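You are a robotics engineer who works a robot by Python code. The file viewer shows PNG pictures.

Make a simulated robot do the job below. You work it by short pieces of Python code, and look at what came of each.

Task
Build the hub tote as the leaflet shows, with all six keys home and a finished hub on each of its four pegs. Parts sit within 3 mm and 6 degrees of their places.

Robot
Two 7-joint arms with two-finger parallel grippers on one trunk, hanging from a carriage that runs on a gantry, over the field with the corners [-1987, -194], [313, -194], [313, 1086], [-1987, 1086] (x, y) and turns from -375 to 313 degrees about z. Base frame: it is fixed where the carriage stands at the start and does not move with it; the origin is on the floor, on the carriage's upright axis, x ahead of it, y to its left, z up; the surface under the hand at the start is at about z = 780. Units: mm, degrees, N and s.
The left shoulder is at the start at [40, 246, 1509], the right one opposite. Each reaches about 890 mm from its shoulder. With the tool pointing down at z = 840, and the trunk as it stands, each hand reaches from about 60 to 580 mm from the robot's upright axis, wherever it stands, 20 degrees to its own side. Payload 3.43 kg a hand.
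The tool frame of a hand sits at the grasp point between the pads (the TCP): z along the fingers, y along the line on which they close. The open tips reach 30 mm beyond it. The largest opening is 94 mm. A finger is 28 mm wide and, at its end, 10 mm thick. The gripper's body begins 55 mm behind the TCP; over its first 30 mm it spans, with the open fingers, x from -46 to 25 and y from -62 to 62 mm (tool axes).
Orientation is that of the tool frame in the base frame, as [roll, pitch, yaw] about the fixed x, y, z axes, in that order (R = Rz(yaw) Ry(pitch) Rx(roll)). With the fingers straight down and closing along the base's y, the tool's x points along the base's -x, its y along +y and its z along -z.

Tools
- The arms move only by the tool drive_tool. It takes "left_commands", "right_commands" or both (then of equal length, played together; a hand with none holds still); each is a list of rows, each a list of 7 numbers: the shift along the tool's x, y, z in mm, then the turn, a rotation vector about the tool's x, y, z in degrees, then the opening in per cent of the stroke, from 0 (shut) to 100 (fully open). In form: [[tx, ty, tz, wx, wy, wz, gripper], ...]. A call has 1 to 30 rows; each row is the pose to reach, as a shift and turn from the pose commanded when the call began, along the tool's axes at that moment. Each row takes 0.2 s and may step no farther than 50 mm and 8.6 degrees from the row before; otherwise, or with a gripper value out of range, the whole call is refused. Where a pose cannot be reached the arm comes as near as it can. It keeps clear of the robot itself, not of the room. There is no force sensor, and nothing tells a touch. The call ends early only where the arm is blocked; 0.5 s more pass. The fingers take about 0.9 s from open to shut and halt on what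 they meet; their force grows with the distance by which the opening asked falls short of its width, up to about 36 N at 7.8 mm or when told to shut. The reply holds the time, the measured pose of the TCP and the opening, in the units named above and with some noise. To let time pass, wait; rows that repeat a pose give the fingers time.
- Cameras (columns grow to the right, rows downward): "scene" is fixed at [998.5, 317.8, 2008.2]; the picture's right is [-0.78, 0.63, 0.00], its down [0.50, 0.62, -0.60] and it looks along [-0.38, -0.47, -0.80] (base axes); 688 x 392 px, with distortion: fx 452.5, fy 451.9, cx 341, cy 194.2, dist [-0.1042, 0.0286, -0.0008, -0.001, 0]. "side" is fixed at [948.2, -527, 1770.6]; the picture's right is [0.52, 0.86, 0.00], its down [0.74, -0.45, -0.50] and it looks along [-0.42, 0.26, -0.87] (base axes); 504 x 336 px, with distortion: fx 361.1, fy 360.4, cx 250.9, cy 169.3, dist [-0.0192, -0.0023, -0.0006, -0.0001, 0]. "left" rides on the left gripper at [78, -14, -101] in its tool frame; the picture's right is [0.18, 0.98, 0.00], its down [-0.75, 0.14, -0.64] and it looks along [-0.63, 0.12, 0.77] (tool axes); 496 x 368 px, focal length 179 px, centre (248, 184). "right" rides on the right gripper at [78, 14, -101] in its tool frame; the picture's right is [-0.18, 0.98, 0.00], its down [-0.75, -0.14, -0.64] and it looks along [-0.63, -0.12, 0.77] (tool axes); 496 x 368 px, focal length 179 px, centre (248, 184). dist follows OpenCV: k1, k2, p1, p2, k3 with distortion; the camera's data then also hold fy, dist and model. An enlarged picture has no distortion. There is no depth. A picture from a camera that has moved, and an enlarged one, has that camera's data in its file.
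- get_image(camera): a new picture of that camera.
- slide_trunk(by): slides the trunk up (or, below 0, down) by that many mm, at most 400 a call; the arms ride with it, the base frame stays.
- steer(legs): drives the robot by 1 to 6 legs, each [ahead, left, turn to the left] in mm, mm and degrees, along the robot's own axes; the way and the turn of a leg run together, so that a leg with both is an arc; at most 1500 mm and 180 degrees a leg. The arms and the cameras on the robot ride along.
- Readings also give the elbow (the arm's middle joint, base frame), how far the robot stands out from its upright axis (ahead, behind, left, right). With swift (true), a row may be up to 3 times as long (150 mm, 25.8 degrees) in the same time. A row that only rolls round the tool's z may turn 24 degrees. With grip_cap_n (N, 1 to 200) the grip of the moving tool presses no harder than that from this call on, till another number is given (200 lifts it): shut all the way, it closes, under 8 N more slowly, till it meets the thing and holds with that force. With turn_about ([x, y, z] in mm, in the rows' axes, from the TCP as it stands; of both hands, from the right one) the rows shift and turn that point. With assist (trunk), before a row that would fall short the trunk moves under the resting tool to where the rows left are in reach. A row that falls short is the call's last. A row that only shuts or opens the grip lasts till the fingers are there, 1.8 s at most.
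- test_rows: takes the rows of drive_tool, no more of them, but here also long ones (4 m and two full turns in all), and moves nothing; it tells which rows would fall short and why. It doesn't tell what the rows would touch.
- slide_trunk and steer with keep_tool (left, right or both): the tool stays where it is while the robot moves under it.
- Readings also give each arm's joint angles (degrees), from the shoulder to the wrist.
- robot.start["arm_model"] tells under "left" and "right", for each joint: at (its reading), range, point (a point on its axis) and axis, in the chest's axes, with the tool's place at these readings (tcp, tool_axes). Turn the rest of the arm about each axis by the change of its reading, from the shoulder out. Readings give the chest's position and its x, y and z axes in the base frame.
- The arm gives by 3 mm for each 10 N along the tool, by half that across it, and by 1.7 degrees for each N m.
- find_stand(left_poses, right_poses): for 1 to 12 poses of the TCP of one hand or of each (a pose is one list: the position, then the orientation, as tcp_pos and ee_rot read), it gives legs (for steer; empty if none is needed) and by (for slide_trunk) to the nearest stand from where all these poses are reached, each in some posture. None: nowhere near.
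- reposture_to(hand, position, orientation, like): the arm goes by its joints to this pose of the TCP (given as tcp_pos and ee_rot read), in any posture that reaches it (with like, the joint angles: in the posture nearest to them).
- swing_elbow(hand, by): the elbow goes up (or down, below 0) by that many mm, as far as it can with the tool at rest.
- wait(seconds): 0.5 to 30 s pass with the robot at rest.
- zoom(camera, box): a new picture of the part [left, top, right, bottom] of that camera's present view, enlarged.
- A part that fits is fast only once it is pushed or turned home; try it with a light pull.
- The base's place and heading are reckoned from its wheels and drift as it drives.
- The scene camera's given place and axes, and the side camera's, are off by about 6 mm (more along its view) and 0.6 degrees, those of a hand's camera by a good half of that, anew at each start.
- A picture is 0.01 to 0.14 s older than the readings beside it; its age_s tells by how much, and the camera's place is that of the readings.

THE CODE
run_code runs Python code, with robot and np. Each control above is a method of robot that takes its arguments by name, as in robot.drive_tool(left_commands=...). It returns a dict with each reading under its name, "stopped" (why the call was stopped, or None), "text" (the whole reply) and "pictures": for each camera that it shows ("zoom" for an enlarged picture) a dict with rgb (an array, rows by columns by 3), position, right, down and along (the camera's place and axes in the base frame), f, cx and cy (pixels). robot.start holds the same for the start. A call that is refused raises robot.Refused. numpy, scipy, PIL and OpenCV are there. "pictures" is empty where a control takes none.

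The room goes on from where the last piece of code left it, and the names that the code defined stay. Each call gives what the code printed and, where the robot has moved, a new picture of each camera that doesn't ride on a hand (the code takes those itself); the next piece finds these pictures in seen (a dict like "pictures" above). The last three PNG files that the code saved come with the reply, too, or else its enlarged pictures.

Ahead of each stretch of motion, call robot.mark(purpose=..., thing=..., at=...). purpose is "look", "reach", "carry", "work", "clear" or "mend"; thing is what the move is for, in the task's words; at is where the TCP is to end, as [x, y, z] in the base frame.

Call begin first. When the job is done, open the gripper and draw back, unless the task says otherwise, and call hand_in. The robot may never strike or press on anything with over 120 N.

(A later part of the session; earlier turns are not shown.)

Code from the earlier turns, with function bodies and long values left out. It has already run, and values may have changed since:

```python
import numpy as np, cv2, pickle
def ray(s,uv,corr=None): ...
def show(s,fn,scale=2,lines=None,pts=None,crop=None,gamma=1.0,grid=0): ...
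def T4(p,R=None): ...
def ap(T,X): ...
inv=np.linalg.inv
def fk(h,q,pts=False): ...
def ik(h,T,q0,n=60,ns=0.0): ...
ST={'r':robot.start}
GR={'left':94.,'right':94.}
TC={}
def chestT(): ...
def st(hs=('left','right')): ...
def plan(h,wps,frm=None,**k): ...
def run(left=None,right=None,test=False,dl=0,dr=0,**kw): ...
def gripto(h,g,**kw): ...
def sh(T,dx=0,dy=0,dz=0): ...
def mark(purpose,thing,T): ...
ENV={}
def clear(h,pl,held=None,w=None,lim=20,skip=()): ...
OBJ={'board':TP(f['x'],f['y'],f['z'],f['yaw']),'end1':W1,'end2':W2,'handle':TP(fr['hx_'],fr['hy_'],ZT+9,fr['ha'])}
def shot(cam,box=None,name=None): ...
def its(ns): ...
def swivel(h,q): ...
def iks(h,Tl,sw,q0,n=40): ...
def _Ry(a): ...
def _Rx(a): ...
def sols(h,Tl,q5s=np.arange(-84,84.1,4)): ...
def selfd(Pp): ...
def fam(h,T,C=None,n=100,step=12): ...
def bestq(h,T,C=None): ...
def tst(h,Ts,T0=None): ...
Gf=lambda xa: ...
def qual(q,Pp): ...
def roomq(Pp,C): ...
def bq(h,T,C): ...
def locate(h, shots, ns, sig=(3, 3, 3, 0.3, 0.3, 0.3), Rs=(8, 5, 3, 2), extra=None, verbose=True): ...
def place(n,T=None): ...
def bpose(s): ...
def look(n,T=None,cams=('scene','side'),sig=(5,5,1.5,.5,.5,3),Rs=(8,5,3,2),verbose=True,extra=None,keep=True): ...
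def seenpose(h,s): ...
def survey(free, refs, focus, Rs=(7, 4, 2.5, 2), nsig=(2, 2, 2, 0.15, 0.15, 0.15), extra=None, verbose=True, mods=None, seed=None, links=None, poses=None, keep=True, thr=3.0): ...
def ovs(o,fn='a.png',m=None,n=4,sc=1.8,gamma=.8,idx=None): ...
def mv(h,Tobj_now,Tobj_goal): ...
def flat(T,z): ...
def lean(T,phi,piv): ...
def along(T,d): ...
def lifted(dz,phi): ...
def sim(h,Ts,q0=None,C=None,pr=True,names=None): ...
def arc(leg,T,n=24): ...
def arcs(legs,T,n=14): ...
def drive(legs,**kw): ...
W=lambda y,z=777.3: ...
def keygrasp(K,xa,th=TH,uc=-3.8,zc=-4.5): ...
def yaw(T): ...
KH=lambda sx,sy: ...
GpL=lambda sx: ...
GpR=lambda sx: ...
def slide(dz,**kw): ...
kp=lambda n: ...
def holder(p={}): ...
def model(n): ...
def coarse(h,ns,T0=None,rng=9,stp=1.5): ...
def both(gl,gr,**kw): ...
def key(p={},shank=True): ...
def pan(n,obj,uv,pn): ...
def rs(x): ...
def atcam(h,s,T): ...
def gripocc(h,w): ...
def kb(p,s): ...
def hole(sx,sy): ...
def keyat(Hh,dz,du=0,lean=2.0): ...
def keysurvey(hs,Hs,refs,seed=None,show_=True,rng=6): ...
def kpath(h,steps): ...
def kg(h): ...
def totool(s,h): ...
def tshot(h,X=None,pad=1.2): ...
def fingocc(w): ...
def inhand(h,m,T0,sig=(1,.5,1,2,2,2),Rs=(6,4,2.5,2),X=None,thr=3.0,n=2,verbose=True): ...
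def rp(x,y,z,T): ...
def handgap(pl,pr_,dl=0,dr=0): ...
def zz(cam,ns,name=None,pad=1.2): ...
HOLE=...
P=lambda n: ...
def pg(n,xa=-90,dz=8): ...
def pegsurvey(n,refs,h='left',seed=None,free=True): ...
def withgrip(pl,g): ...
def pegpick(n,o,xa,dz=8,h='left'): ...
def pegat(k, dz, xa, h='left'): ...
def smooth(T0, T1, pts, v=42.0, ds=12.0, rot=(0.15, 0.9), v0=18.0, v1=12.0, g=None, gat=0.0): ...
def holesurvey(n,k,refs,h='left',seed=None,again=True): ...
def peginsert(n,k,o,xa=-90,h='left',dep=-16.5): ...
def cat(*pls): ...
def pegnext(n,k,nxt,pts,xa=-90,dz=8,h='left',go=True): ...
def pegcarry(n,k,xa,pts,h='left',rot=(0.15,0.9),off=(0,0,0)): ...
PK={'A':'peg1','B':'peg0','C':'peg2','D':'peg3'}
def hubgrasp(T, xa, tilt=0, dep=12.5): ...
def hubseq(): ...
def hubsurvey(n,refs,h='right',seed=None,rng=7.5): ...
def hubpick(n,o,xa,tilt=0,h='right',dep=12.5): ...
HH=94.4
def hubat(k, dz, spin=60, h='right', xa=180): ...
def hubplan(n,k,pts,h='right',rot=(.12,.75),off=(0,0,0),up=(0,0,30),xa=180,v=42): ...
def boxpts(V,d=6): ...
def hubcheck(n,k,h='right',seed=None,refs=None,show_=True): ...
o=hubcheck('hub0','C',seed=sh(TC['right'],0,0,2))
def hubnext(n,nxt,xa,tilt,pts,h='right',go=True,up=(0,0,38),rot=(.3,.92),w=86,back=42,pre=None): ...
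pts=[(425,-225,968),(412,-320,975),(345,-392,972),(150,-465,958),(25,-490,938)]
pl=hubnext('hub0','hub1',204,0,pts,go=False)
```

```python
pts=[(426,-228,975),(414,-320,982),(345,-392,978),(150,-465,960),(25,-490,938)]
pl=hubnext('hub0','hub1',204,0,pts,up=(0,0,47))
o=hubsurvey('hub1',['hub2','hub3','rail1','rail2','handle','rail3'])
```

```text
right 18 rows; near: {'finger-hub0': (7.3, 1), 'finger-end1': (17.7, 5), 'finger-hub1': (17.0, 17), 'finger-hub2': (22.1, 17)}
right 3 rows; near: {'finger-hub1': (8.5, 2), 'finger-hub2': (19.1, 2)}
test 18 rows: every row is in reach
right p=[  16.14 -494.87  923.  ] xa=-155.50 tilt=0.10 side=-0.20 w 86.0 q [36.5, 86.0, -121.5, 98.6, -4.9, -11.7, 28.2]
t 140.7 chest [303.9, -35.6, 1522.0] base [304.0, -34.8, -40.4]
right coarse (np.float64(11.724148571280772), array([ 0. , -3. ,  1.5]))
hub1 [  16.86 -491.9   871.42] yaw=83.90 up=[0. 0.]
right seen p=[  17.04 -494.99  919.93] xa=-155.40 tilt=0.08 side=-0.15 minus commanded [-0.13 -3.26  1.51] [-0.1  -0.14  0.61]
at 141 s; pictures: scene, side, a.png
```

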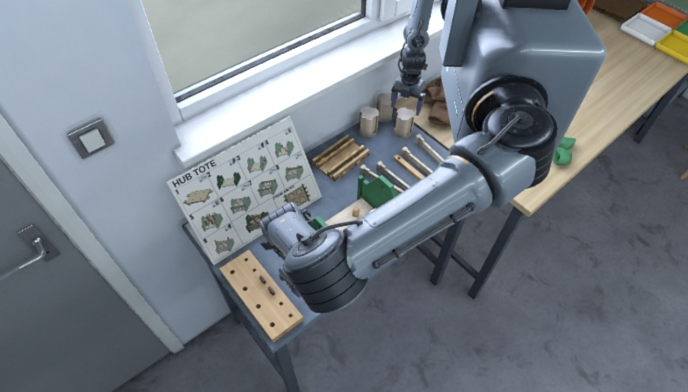

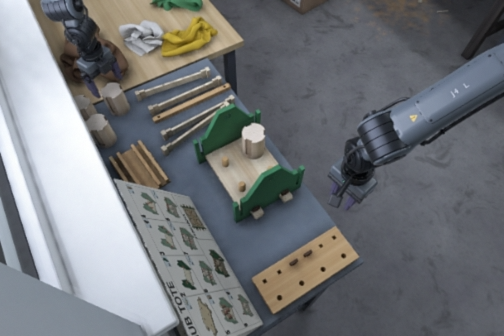

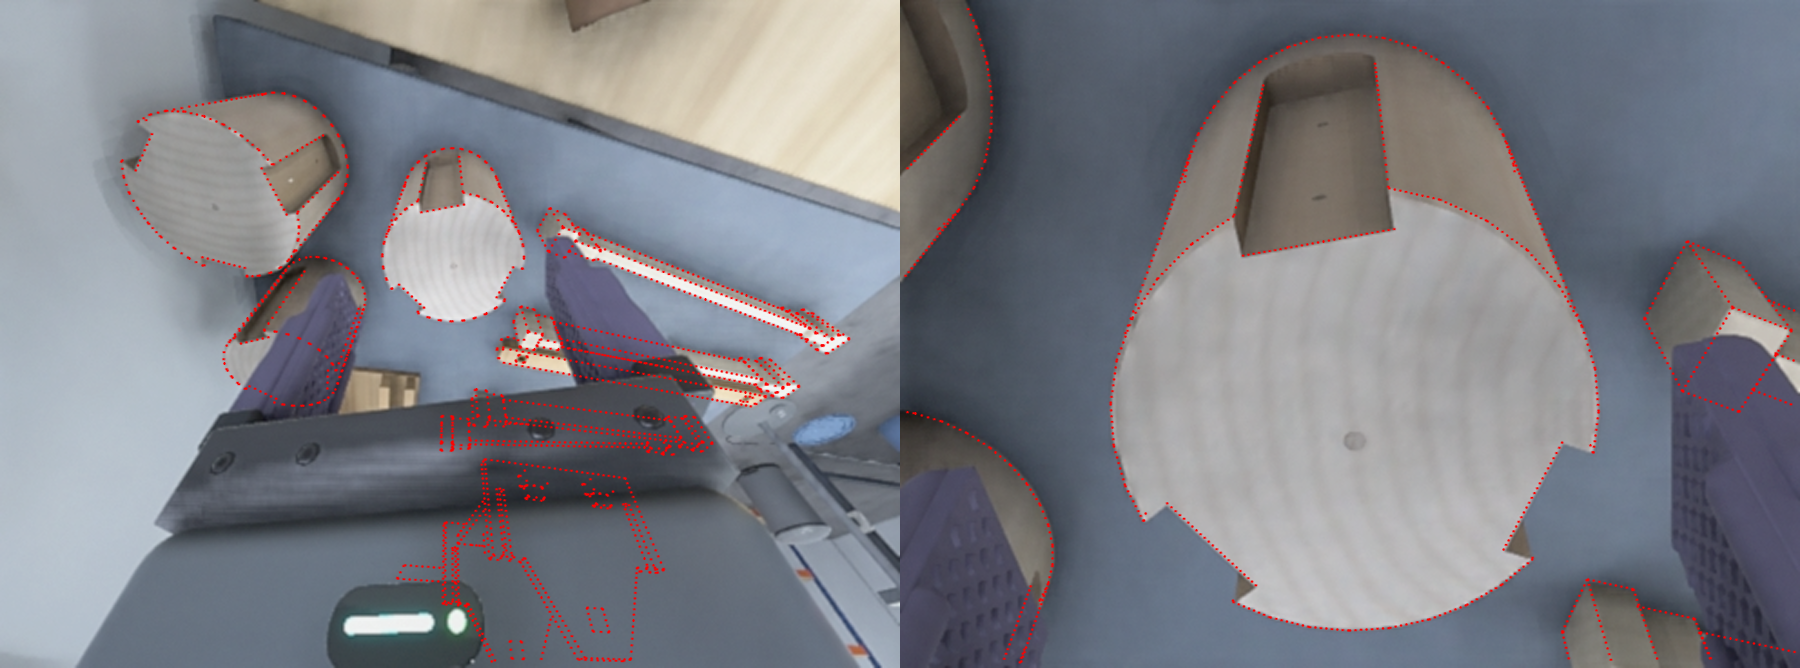

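```python
sR=o['views'][0]
hubpick('hub1',o,203.9)
pl=hubplan('hub1','A',[(110,-478,945),(340,-432,964),(420,-395,965),(431,-320,962)],off=(0,1.5,1))
sS=shot('side'); 
# bench edge: two rays in the hand picture and two in the side picture
def planeof(s,a,b):
    p,d1=ray(s,a); _,d2=ray(s,b); n=np.cross(d1,d2); return n/np.linalg.norm(n),p
k=496/900
n1,p1=planeof(sR,(265*k,2*k),(895*k,207*k)); n2,p2=planeof(sS,(243,42),(130,88))
for y in(-600,-400,-200):
    print(y,np.linalg.solve([n1,n2,[0,1,0]],[n1@p1,n2@p2,y]))
show(sS,'a.png',4,crop=(30,0,260,150),grid=20)
```

```text
right 5 rows; near: {'finger-hub1': (7.9, 1), 'finger-hub2': (18.8, 2)}
right p=[  17.64 -491.57  880.5 ] xa=-156.50 tilt=-0.10 side=0.20 w 68.9 q [32.5, 77.8, -121.9, 90.5, -1.4, -10.8, 32.7]
t 143.2 chest [303.9, -35.6, 1522.0] base [304.0, -34.8, -40.4]
n [236, 235] med|r| 0.16 x=-0.51(0.03) y=1.21(0.05) z=-0.79(0.07) a=-0.18(0.05) b=0.12(0.04) c=0.29(0.09)
hub in hand [1.3  0.16 5.79] [ 0.  0. -1.] implied [  15.6  -492.28  870.64] yaw=84.19 up=[-0.16  0.14]
p=[ 427.73 -293.42  955.06] xa=179.24 tilt=-0.09 side=0.20
right 18 rows; near: {'held-table': (4.8, 0), 'held-end1': (17.2, 12), 'held-peg1': (11.8, 17), 'finger-hub0': (20.5, 17)}
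test 18 rows: every row is in reach
-600 [ -58.05 -600.    776.88]
-400 [ -58.3  -400.    773.68]
-200 [ -58.55 -200.    770.48]
at 143 s; pictures: scene, side, b.png, a.png
```

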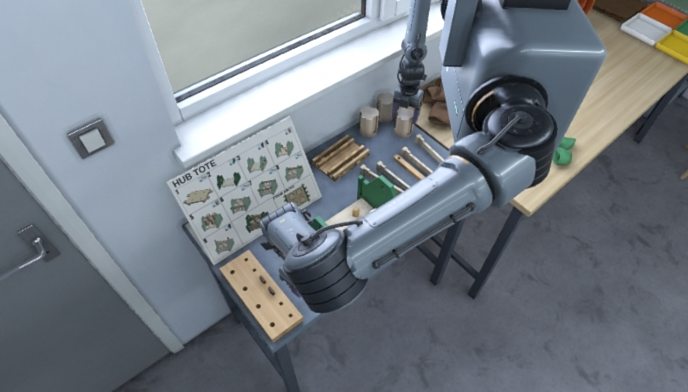

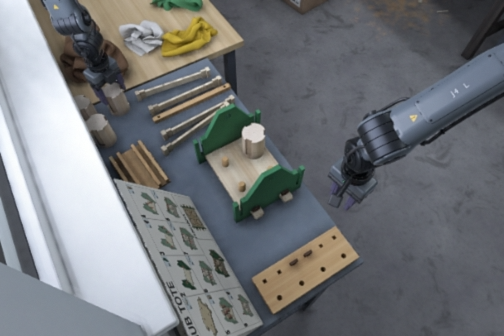

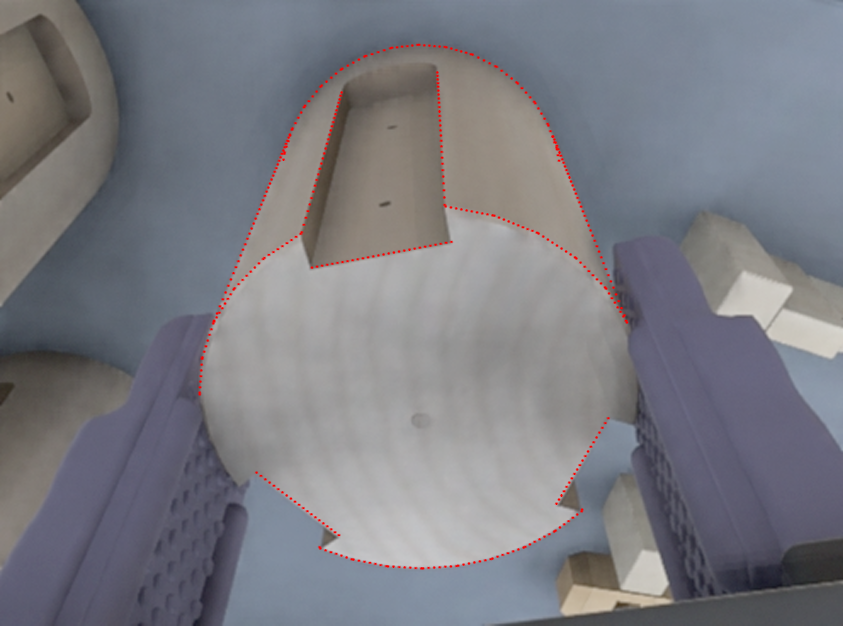

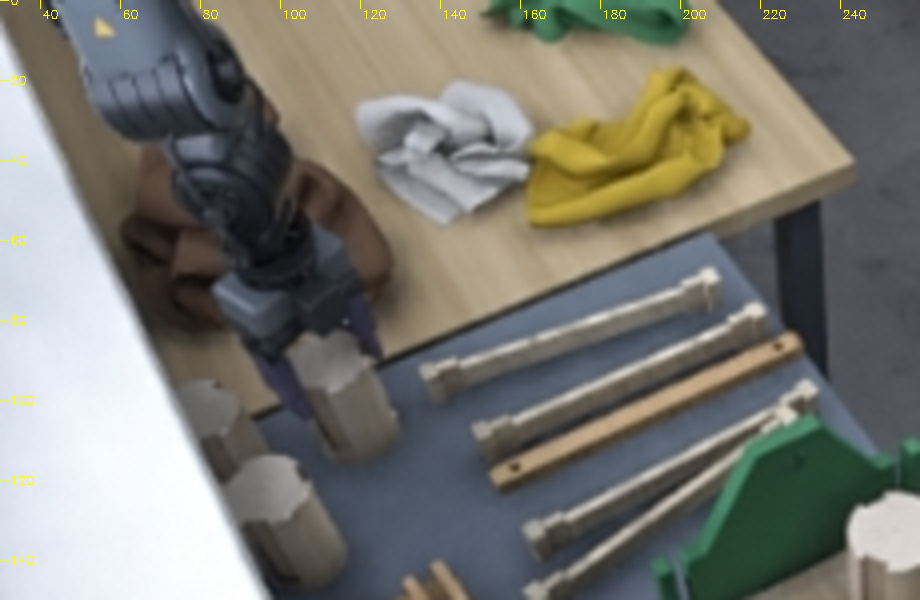

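```python
pl=hubplan('hub1','A',[(110,-478,945),(345,-433,964),(424,-397,965),(432,-320,962)],off=(0,1.5,1))
mark('carry','hub',pl[1][-1][0]); run(right=pl); st(['right'])
o=hubcheck('hub1','A')
```

```text
p=[ 427.73 -293.42  955.06] xa=179.24 tilt=-0.09 side=0.20
right 18 rows; near: {'held-table': (4.9, 0), 'held-end1': (20.0, 12), 'held-peg1': (11.8, 17), 'finger-hub0': (20.5, 17)}
test 18 rows: every row is in reach
right p=[ 427.85 -294.8   955.5 ] xa=179.09 tilt=-0.30 side=0.20 w 68.9 q [48.0, 31.4, -100.2, 104.0, -64.3, -41.7, 116.5]
t 147.1 chest [303.8, -34.9, 1524.5] base [304.0, -34.8, -40.4]
n [228, 227] med|r| 0.22 x=-0.04(0.03) y=0.05(0.04) z=0.05(0.07) a=-0.02(0.04) b=-0.06(0.04) c=-0.02(0.11)
right coarse (np.float64(11.153622240086488), array([ 1.5, -1.5, -1.5]))
right seen p=[ 429.27 -294.88  953.03] xa=179.01 tilt=-0.24 side=0.36 minus commanded [ 1.54 -1.46 -2.03] [ 0.16  0.14 -0.23]
hub foot minus peg [ 1.31  0.39 42.03] [ 427.89 -294.66  947.31] yaw=59.28 up=[ 0.1 -0.2]
at 147 s; pictures: scene, side, b.png, a.png
```

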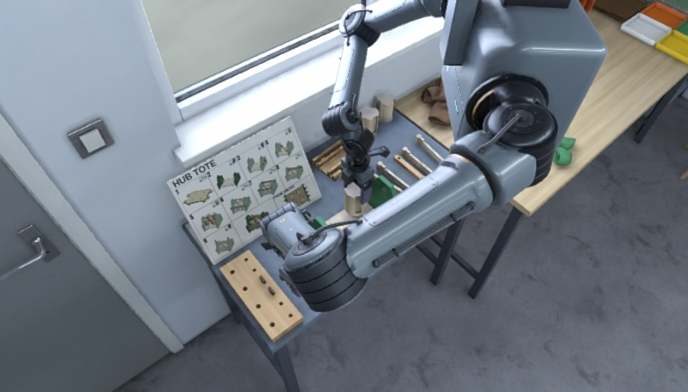

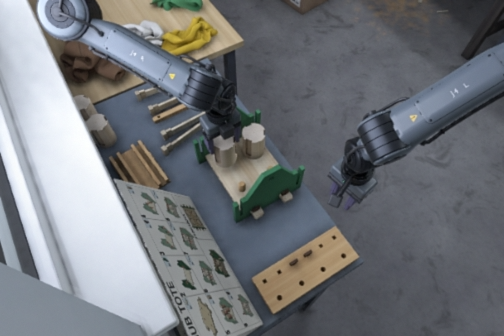

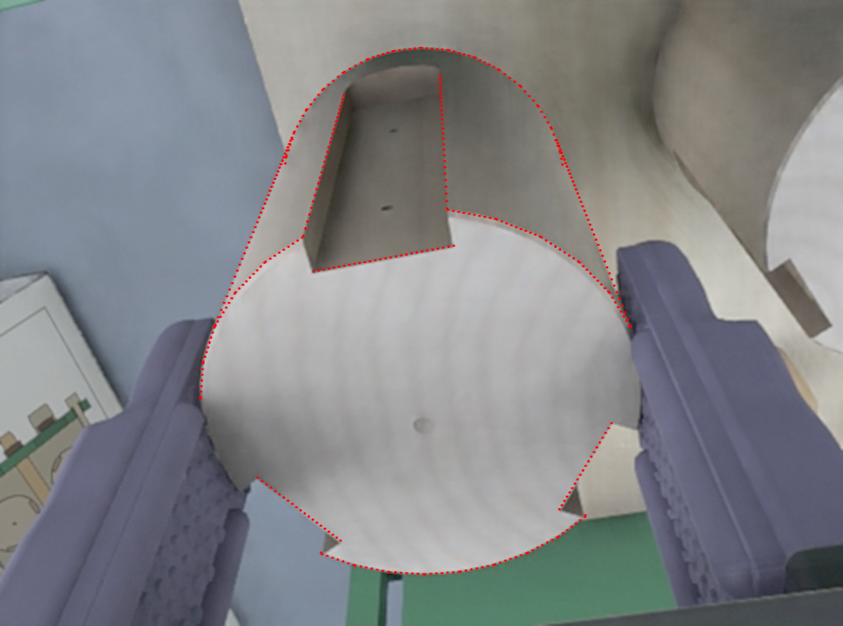

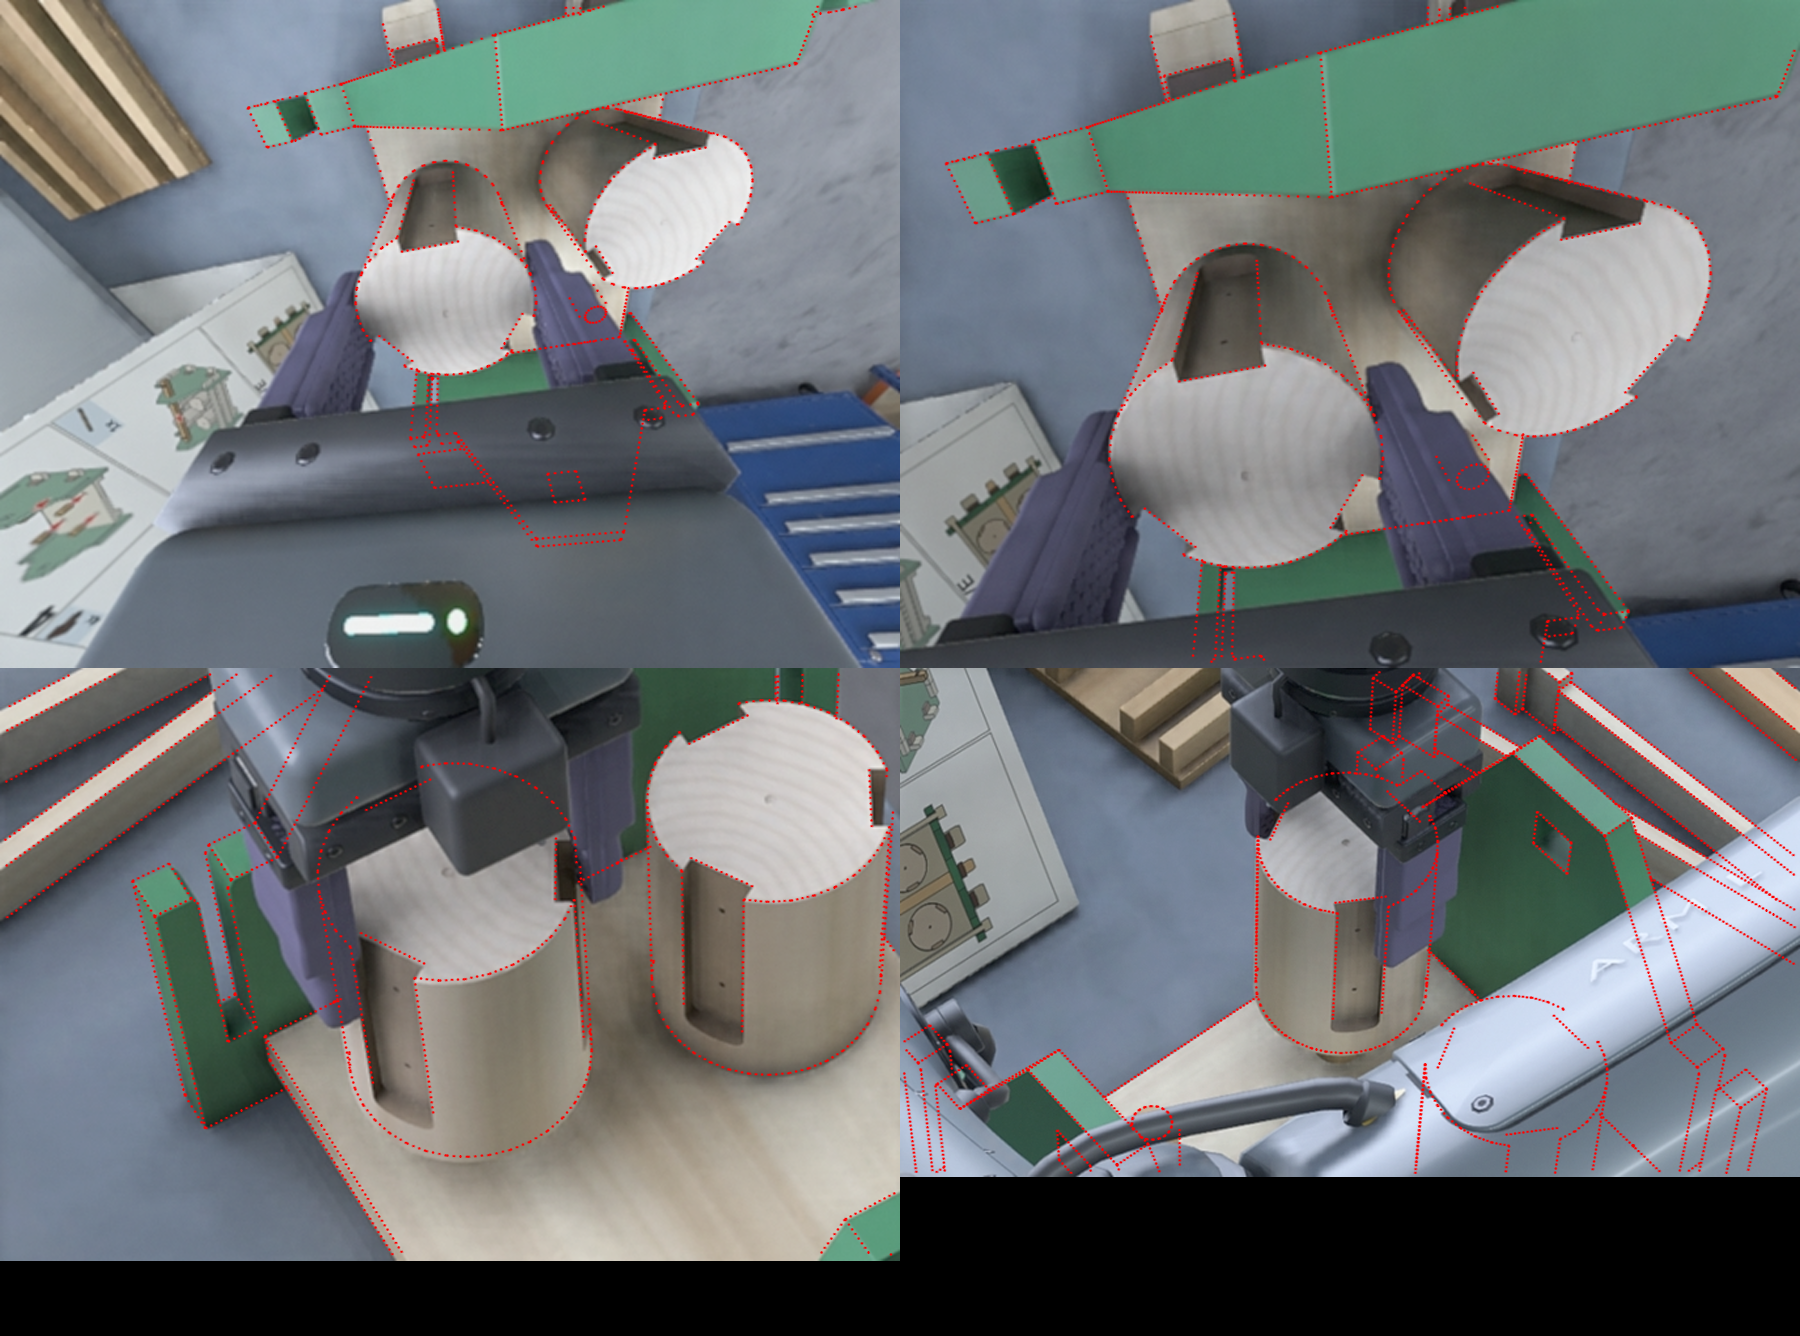

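```python
def hubinsert(n,k,o,h='right',xa=180):
    TC[h]=o[h]
    pl=plan(h,[(hubat(k,36,xa=xa),{'v':5}),(hubat(k,20,xa=xa),{'v':7})],sm=1)
    mark('carry','hub',pl[1][-1][0]); run(**{h:pl})
    o=hubcheck(n,k,seed=TC[h]); e=ap(OBJ[n],[0,0,-HH])-[*P(PK[k])[:2],HOLE[k][2,3]]
    if abs(e[2]-20)>2.5 or np.linalg.norm(e[:2])>2.5: print('CHECK'); return o
    TC[h]=o[h]
    pl=plan(h,[(hubat(k,4,xa=xa),{'v':9}),(hubat(k,-2.5,xa=xa),{'v':5})],sm=1); clear(h,pl,w=70,skip=(n,),lim=20)
    mark('work','hub: press home on its peg',pl[1][-1][0]); run(**{h:pl}); st([h])
    return hubcheck(n,k,seed=sh(TC[h],0,0,2))
o=hubinsert('hub1','A',o)
```

```text
n [216, 218] med|r| 0.27 x=0.01(0.03) y=0.01(0.04) z=-0.01(0.08) a=0.01(0.04) b=-0.01(0.05) c=0.04(0.12)
right seen p=[ 428.13 -294.97  931.32] xa=179.02 tilt=-0.30 side=0.58 minus commanded [ 0.33 -0.06  0.32] [ 0.42  0.16 -0.23]
hub foot minus peg [ 0.05  0.72 20.32] [ 426.74 -294.73  925.59] yaw=59.34 up=[ 0.16 -0.44]
right 5 rows; near: {'finger-hub0': (19.1, 0), 'body-end1': (19.9, 4)}
right p=[ 427.55 -294.8   913.9 ] xa=179.80 tilt=-0.10 side=-0.00 w 68.9 q [45.9, 29.5, -103.4, 96.9, -55.7, -41.4, 108.7]
t 149.6 chest [303.6, -35.2, 1524.2] base [304.0, -34.8, -40.4]
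n [196, 196] med|r| 0.3 x=-0.01(0.03) y=0.01(0.05) z=0.13(0.09) a=0.07(0.07) b=-0.03(0.05) c=0.01(0.12)
right seen p=[ 428.09 -295.31  911.53] xa=179.68 tilt=-0.19 side=-0.05 minus commanded [ 0.29 -0.4   3.02] [-0.19  0.06  0.47]
hub foot minus peg [ 0.09 -0.64  0.64] [ 426.69 -295.15  905.92] yaw=60.00 up=[0.11 0.13]
at 150 s; pictures: scene, side, b.png, a.png
```

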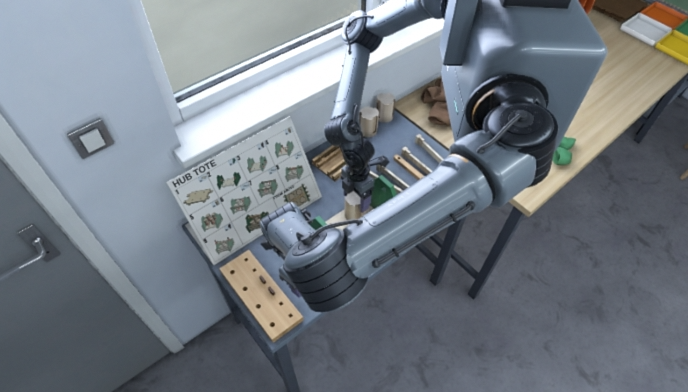

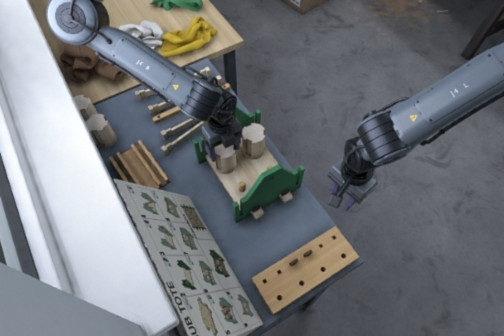

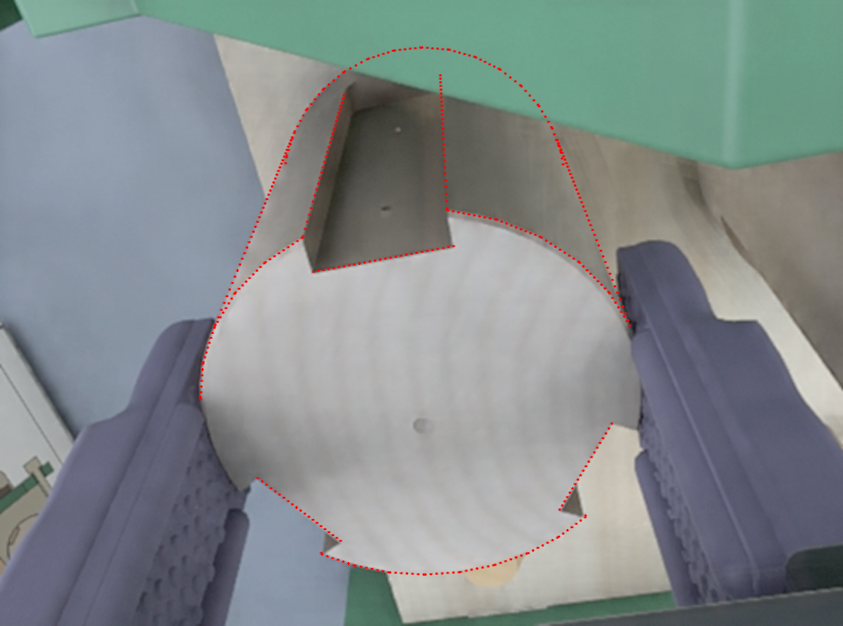

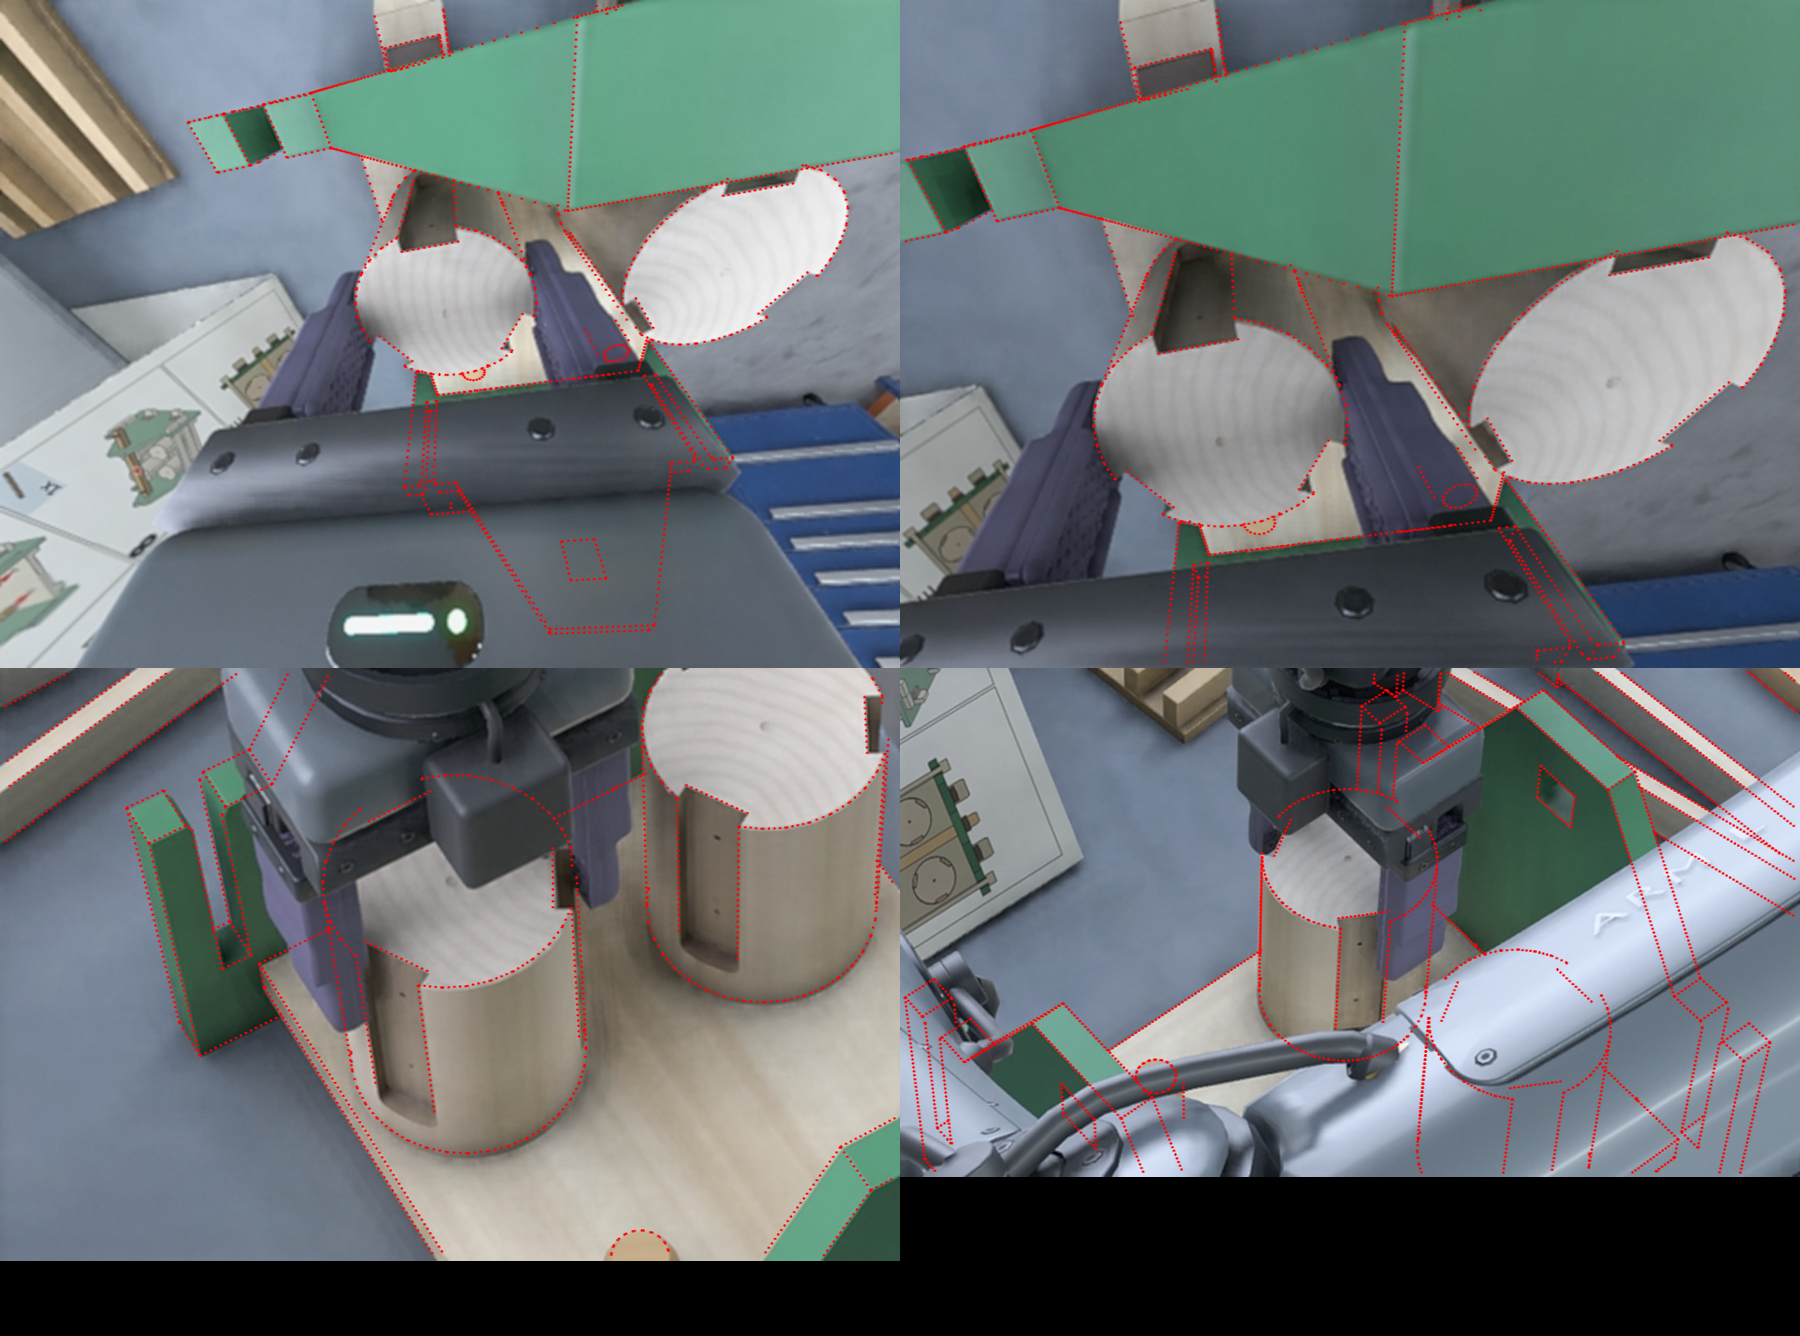

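```python
pts=[(426,-320,972),(405,-375,975),(335,-415,970),(190,-490,948),(125,-540,930)]
pl=hubnext('hub1','hub3',89.4,24,pts,go=False,up=(0,0,47),rot=(.2,.88),w=84,back=45)
sim('right',[t for t,g in pl[1]][2::3])
def armclear(h,pl,C=None,step=2):
    # forearm and elbow against sill, leaflet and wall plane
    C=chestT() if C is None else C; q=np.array(ST['r'][h+'_joint angles']); best={}
    for i,(T,g) in enumerate(pl[1]):
        q,e=ik(h,inv(C)@T,q,30); Ps=ap(C,fk(h,q,True)[1]); t=np.linspace(0,1,8)[:,None]
        X=np.r_[Ps[3]*(1-t)+Ps[5]*t]; 
        for n in('sill','leaflet','end1','end2'):
            d=min((X@H[:,:3].T+H[:,3]).max(1).min() for lo,hi,H in ENV[n])-65
            if d<best.get(n,(99,))[0]: best[n]=(round(float(d)),i)
    print('forearm surface to',best,'end q',q.round())
armclear('right',pl)
```

```text
right 19 rows; near: {'finger-hub0': (12.2, 0), 'finger-hub1': (6.4, 1), 'finger-hub3': (13.2, 18), 'finger-hub2': (22.5, 18)}
right 3 rows; near: {'finger-hub2': (16.1, 2), 'finger-hub3': (7.5, 2)}
test 19 rows: every row is in reach
   0 [  51   36 -100  107  -65  -39  115] minqual 19 self 166 elbow [ 233 -523 1334] 
   1 [ 49  50 -99 112 -55 -44 120] minqual 20 self 191 elbow [ 157 -545 1360] 
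   2 [  42   63 -101  117  -36  -51  123] minqual 27 self 211 elbow [  76 -542 1387] 
   3 [  36   72 -105  116  -13  -53  125] minqual 26 self 221 elbow [  24 -531 1413] 
   4 [  30   77 -107  112    1  -51  135] minqual 28 self 225 elbow [  -1 -523 1428] 
   5 [  28   78 -107  102    4  -42  140] minqual 32 self 225 elbow [  -6 -520 1430] 
forearm surface to {'end1': (68, 0), 'end2': (93, 0), 'sill': (41, 18)} end q [  25.   77. -104.  101.    4.  -41.  139.]
at 150 s; pictures: scene, side
```

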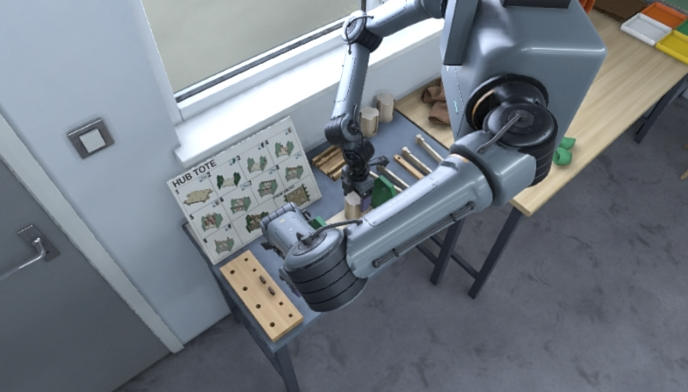

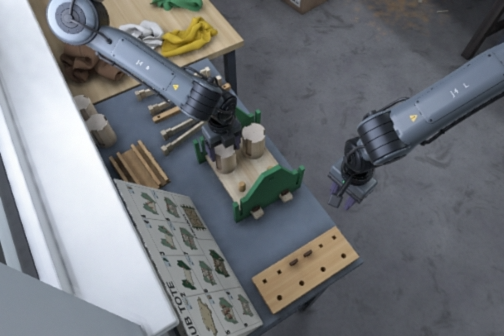

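```python
pl=hubnext('hub1','hub3',89.4,24,pts,up=(0,0,47),rot=(.2,.88),w=85,back=45)
o=hubsurvey('hub3',['hub2','rail1','rail2','handle','rail0'])
```

```text
right 19 rows; near: {'finger-hub0': (11.7, 0), 'finger-hub1': (6.9, 1), 'finger-hub3': (13.7, 18), 'finger-hub2': (22.3, 18)}
right 3 rows; near: {'finger-hub2': (15.6, 2), 'finger-hub3': (8.0, 2)}
test 19 rows: every row is in reach
right p=[ 118.13 -556.97  922.9 ] xa=89.84 tilt=24.60 side=0.08 w 85.2 q [29.0, 78.0, -108.1, 101.8, 5.2, -41.9, 138.8]
t 154.8 chest [304.7, -34.7, 1524.7] base [304.0, -34.8, -40.4]
right coarse (np.float64(11.691568385286223), array([ 0., -3.,  3.]))
hub3 [ 117.76 -580.99  871.42] yaw=89.41 up=[0. 0.]
right seen p=[ 118.18 -557.32  919.62] xa=89.49 tilt=24.48 side=0.07 minus commanded [-0.09 -2.54  3.6 ] [-0.48 -0.07  0.09]
at 155 s; pictures: scene, side, a.png
```

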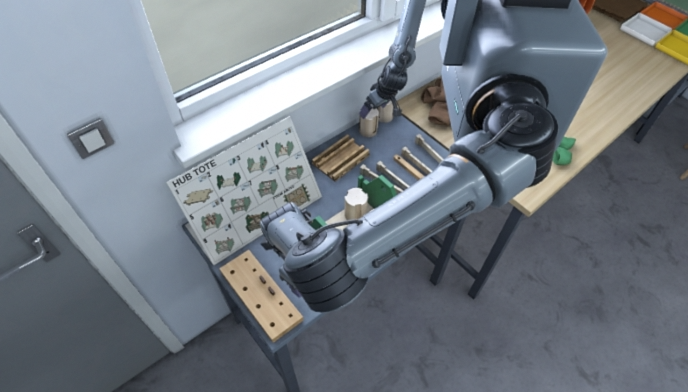

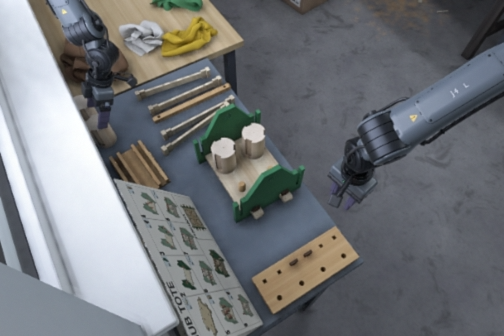

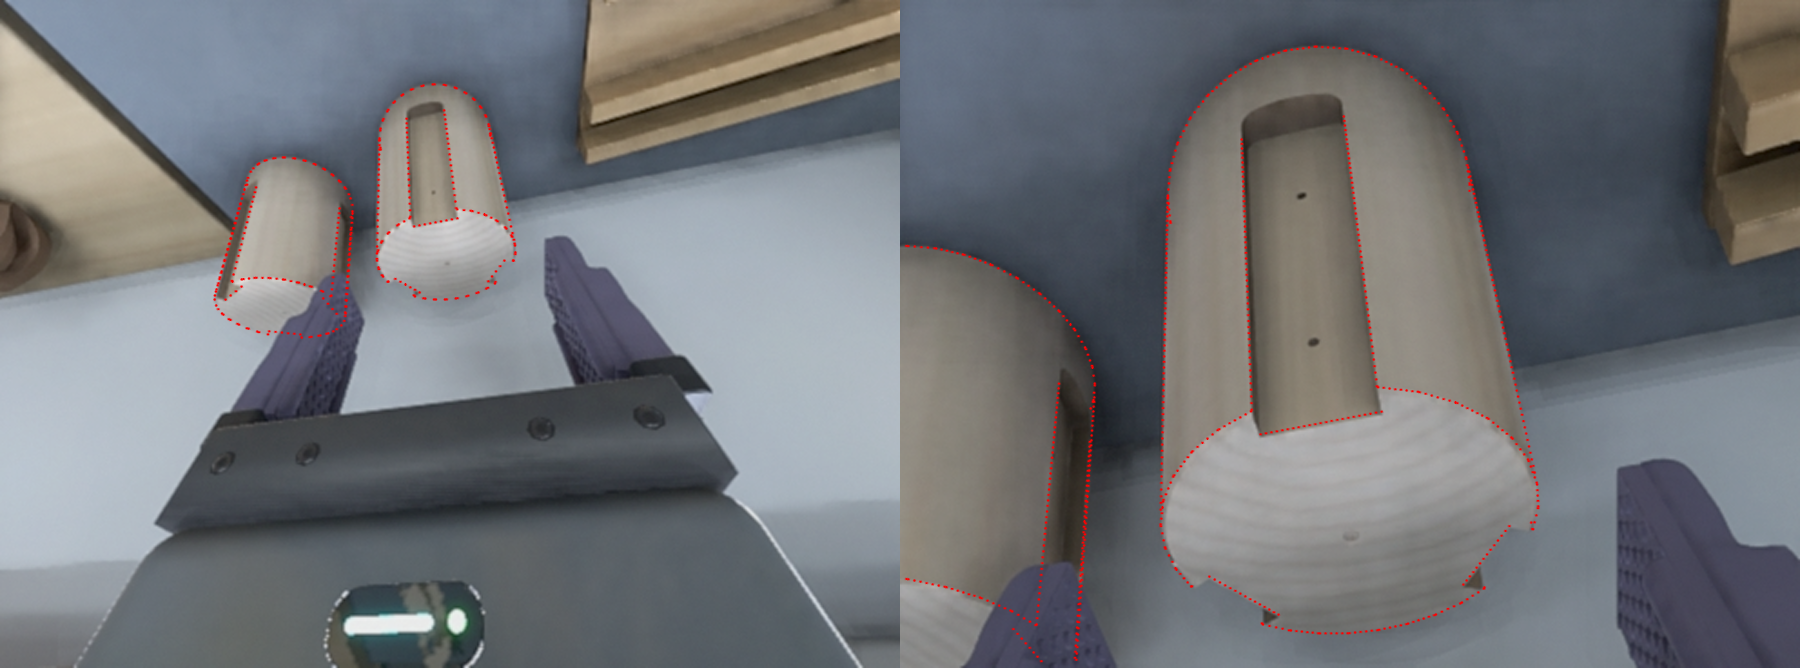

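```python
hubpick('hub3',o,89.4,24)
pl=hubplan('hub3','D',[(185,-520,940),(345,-440,962),(478,-405,964),(523,-320,964),(526,-220,962)],up=(2,8,28),off=(0,1,1),rot=(.1,.68))
armclear('right',pl)
```

```text
right 5 rows; near: {'finger-hub3': (7.9, 1), 'finger-hub2': (15.1, 4)}
right p=[ 119.53 -572.87  877.  ] xa=89.38 tilt=24.60 side=0.17 w 69.3 q [26.7, 70.9, -106.9, 90.4, 4.7, -37.7, 141.7]
t 157.6 chest [304.7, -34.7, 1524.7] base [304.0, -34.8, -40.4]
n [255, 255] med|r| 0.18 x=-0.58(0.09) y=0.02(0.05) z=1.08(0.08) a=0.04(0.05) b=-1.08(0.06) c=0.33(0.07)
hub in hand [-6.06 -0.02  5.33] [-0.42  0.   -0.91] implied [ 117.73 -581.57  872.51] yaw=89.74 up=[ 0.04 -1.08]
p=[ 519.06 -193.52  951.54] xa=179.18 tilt=25.08 side=0.04
right 23 rows; near: {'finger-hub2': (22.8, 0), 'held-table': (6.2, 0), 'held-peg0': (22.6, 19), 'held-end2': (19.1, 18), 'held-peg3': (12.1, 22), 'body-end1': (22.6, 20)}
test 23 rows: every row is in reach
forearm surface to {'sill': (28, 0), 'end1': (82, 22), 'end2': (83, 21)} end q [  43.   23. -110.  103.  -16.  -57.   89.]
at 158 s; pictures: scene, side, b.png
```

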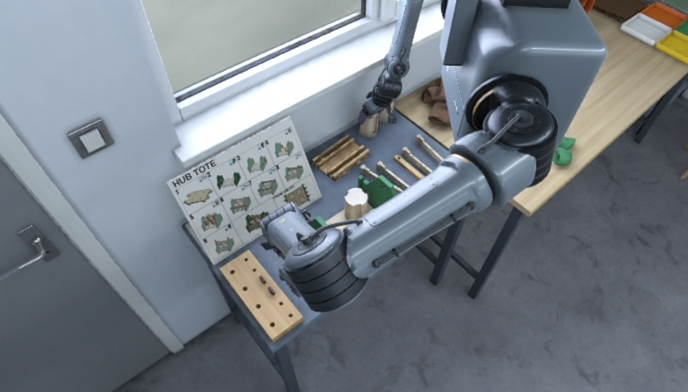

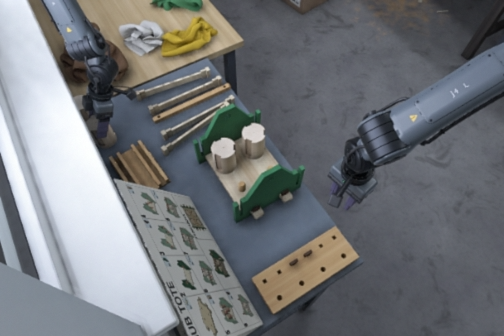

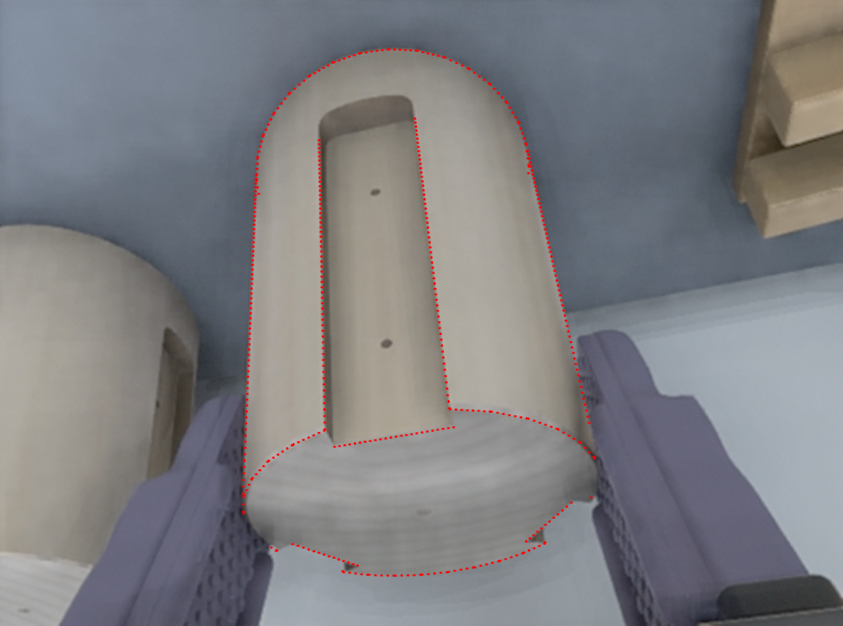

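```python
pl=hubplan('hub3','D',[(185,-520,940),(345,-440,962),(476,-405,964),(519,-320,964),(520,-220,962)],up=(2,8,28),off=(0,1,1),rot=(.1,.68))
mark('carry','hub',pl[1][-1][0]); run(right=pl); st(['right'])
o=hubcheck('hub3','D')
```

```text
p=[ 519.06 -193.52  951.54] xa=179.18 tilt=25.08 side=0.04
right 23 rows; near: {'finger-hub2': (22.8, 0), 'held-table': (6.1, 0), 'held-peg0': (22.7, 19), 'body-end1': (21.2, 21), 'held-end2': (24.8, 18), 'held-peg3': (12.1, 22)}
test 23 rows: every row is in reach
right p=[ 518.56 -190.91  953.2 ] xa=179.17 tilt=25.20 side=-0.25 w 69.3 q [41.8, 23.7, -109.0, 103.2, -15.4, -58.3, 86.9]
t 162.6 chest [304.7, -34.7, 1524.6] base [304.0, -34.8, -40.4]
n [251, 251] med|r| 0.18 x=0.37(0.09) y=-0.12(0.06) z=0.06(0.06) a=0.07(0.05) b=0.29(0.06) c=0.11(0.08)
right coarse (np.float64(13.265917884518103), array([ 0. ,  1.5, -1.5]))
right seen p=[ 519.31 -191.64  948.73] xa=179.13 tilt=25.12 side=-0.46 minus commanded [ 0.25  1.88 -2.8 ] [-0.55 -0.02 -0.05]
hub foot minus peg [ 0.4   1.95 41.26] [ 526.68 -191.67  946.53] yaw=179.59 up=[-0.32  0.62]
at 163 s; pictures: scene, side, b.png, a.png
```

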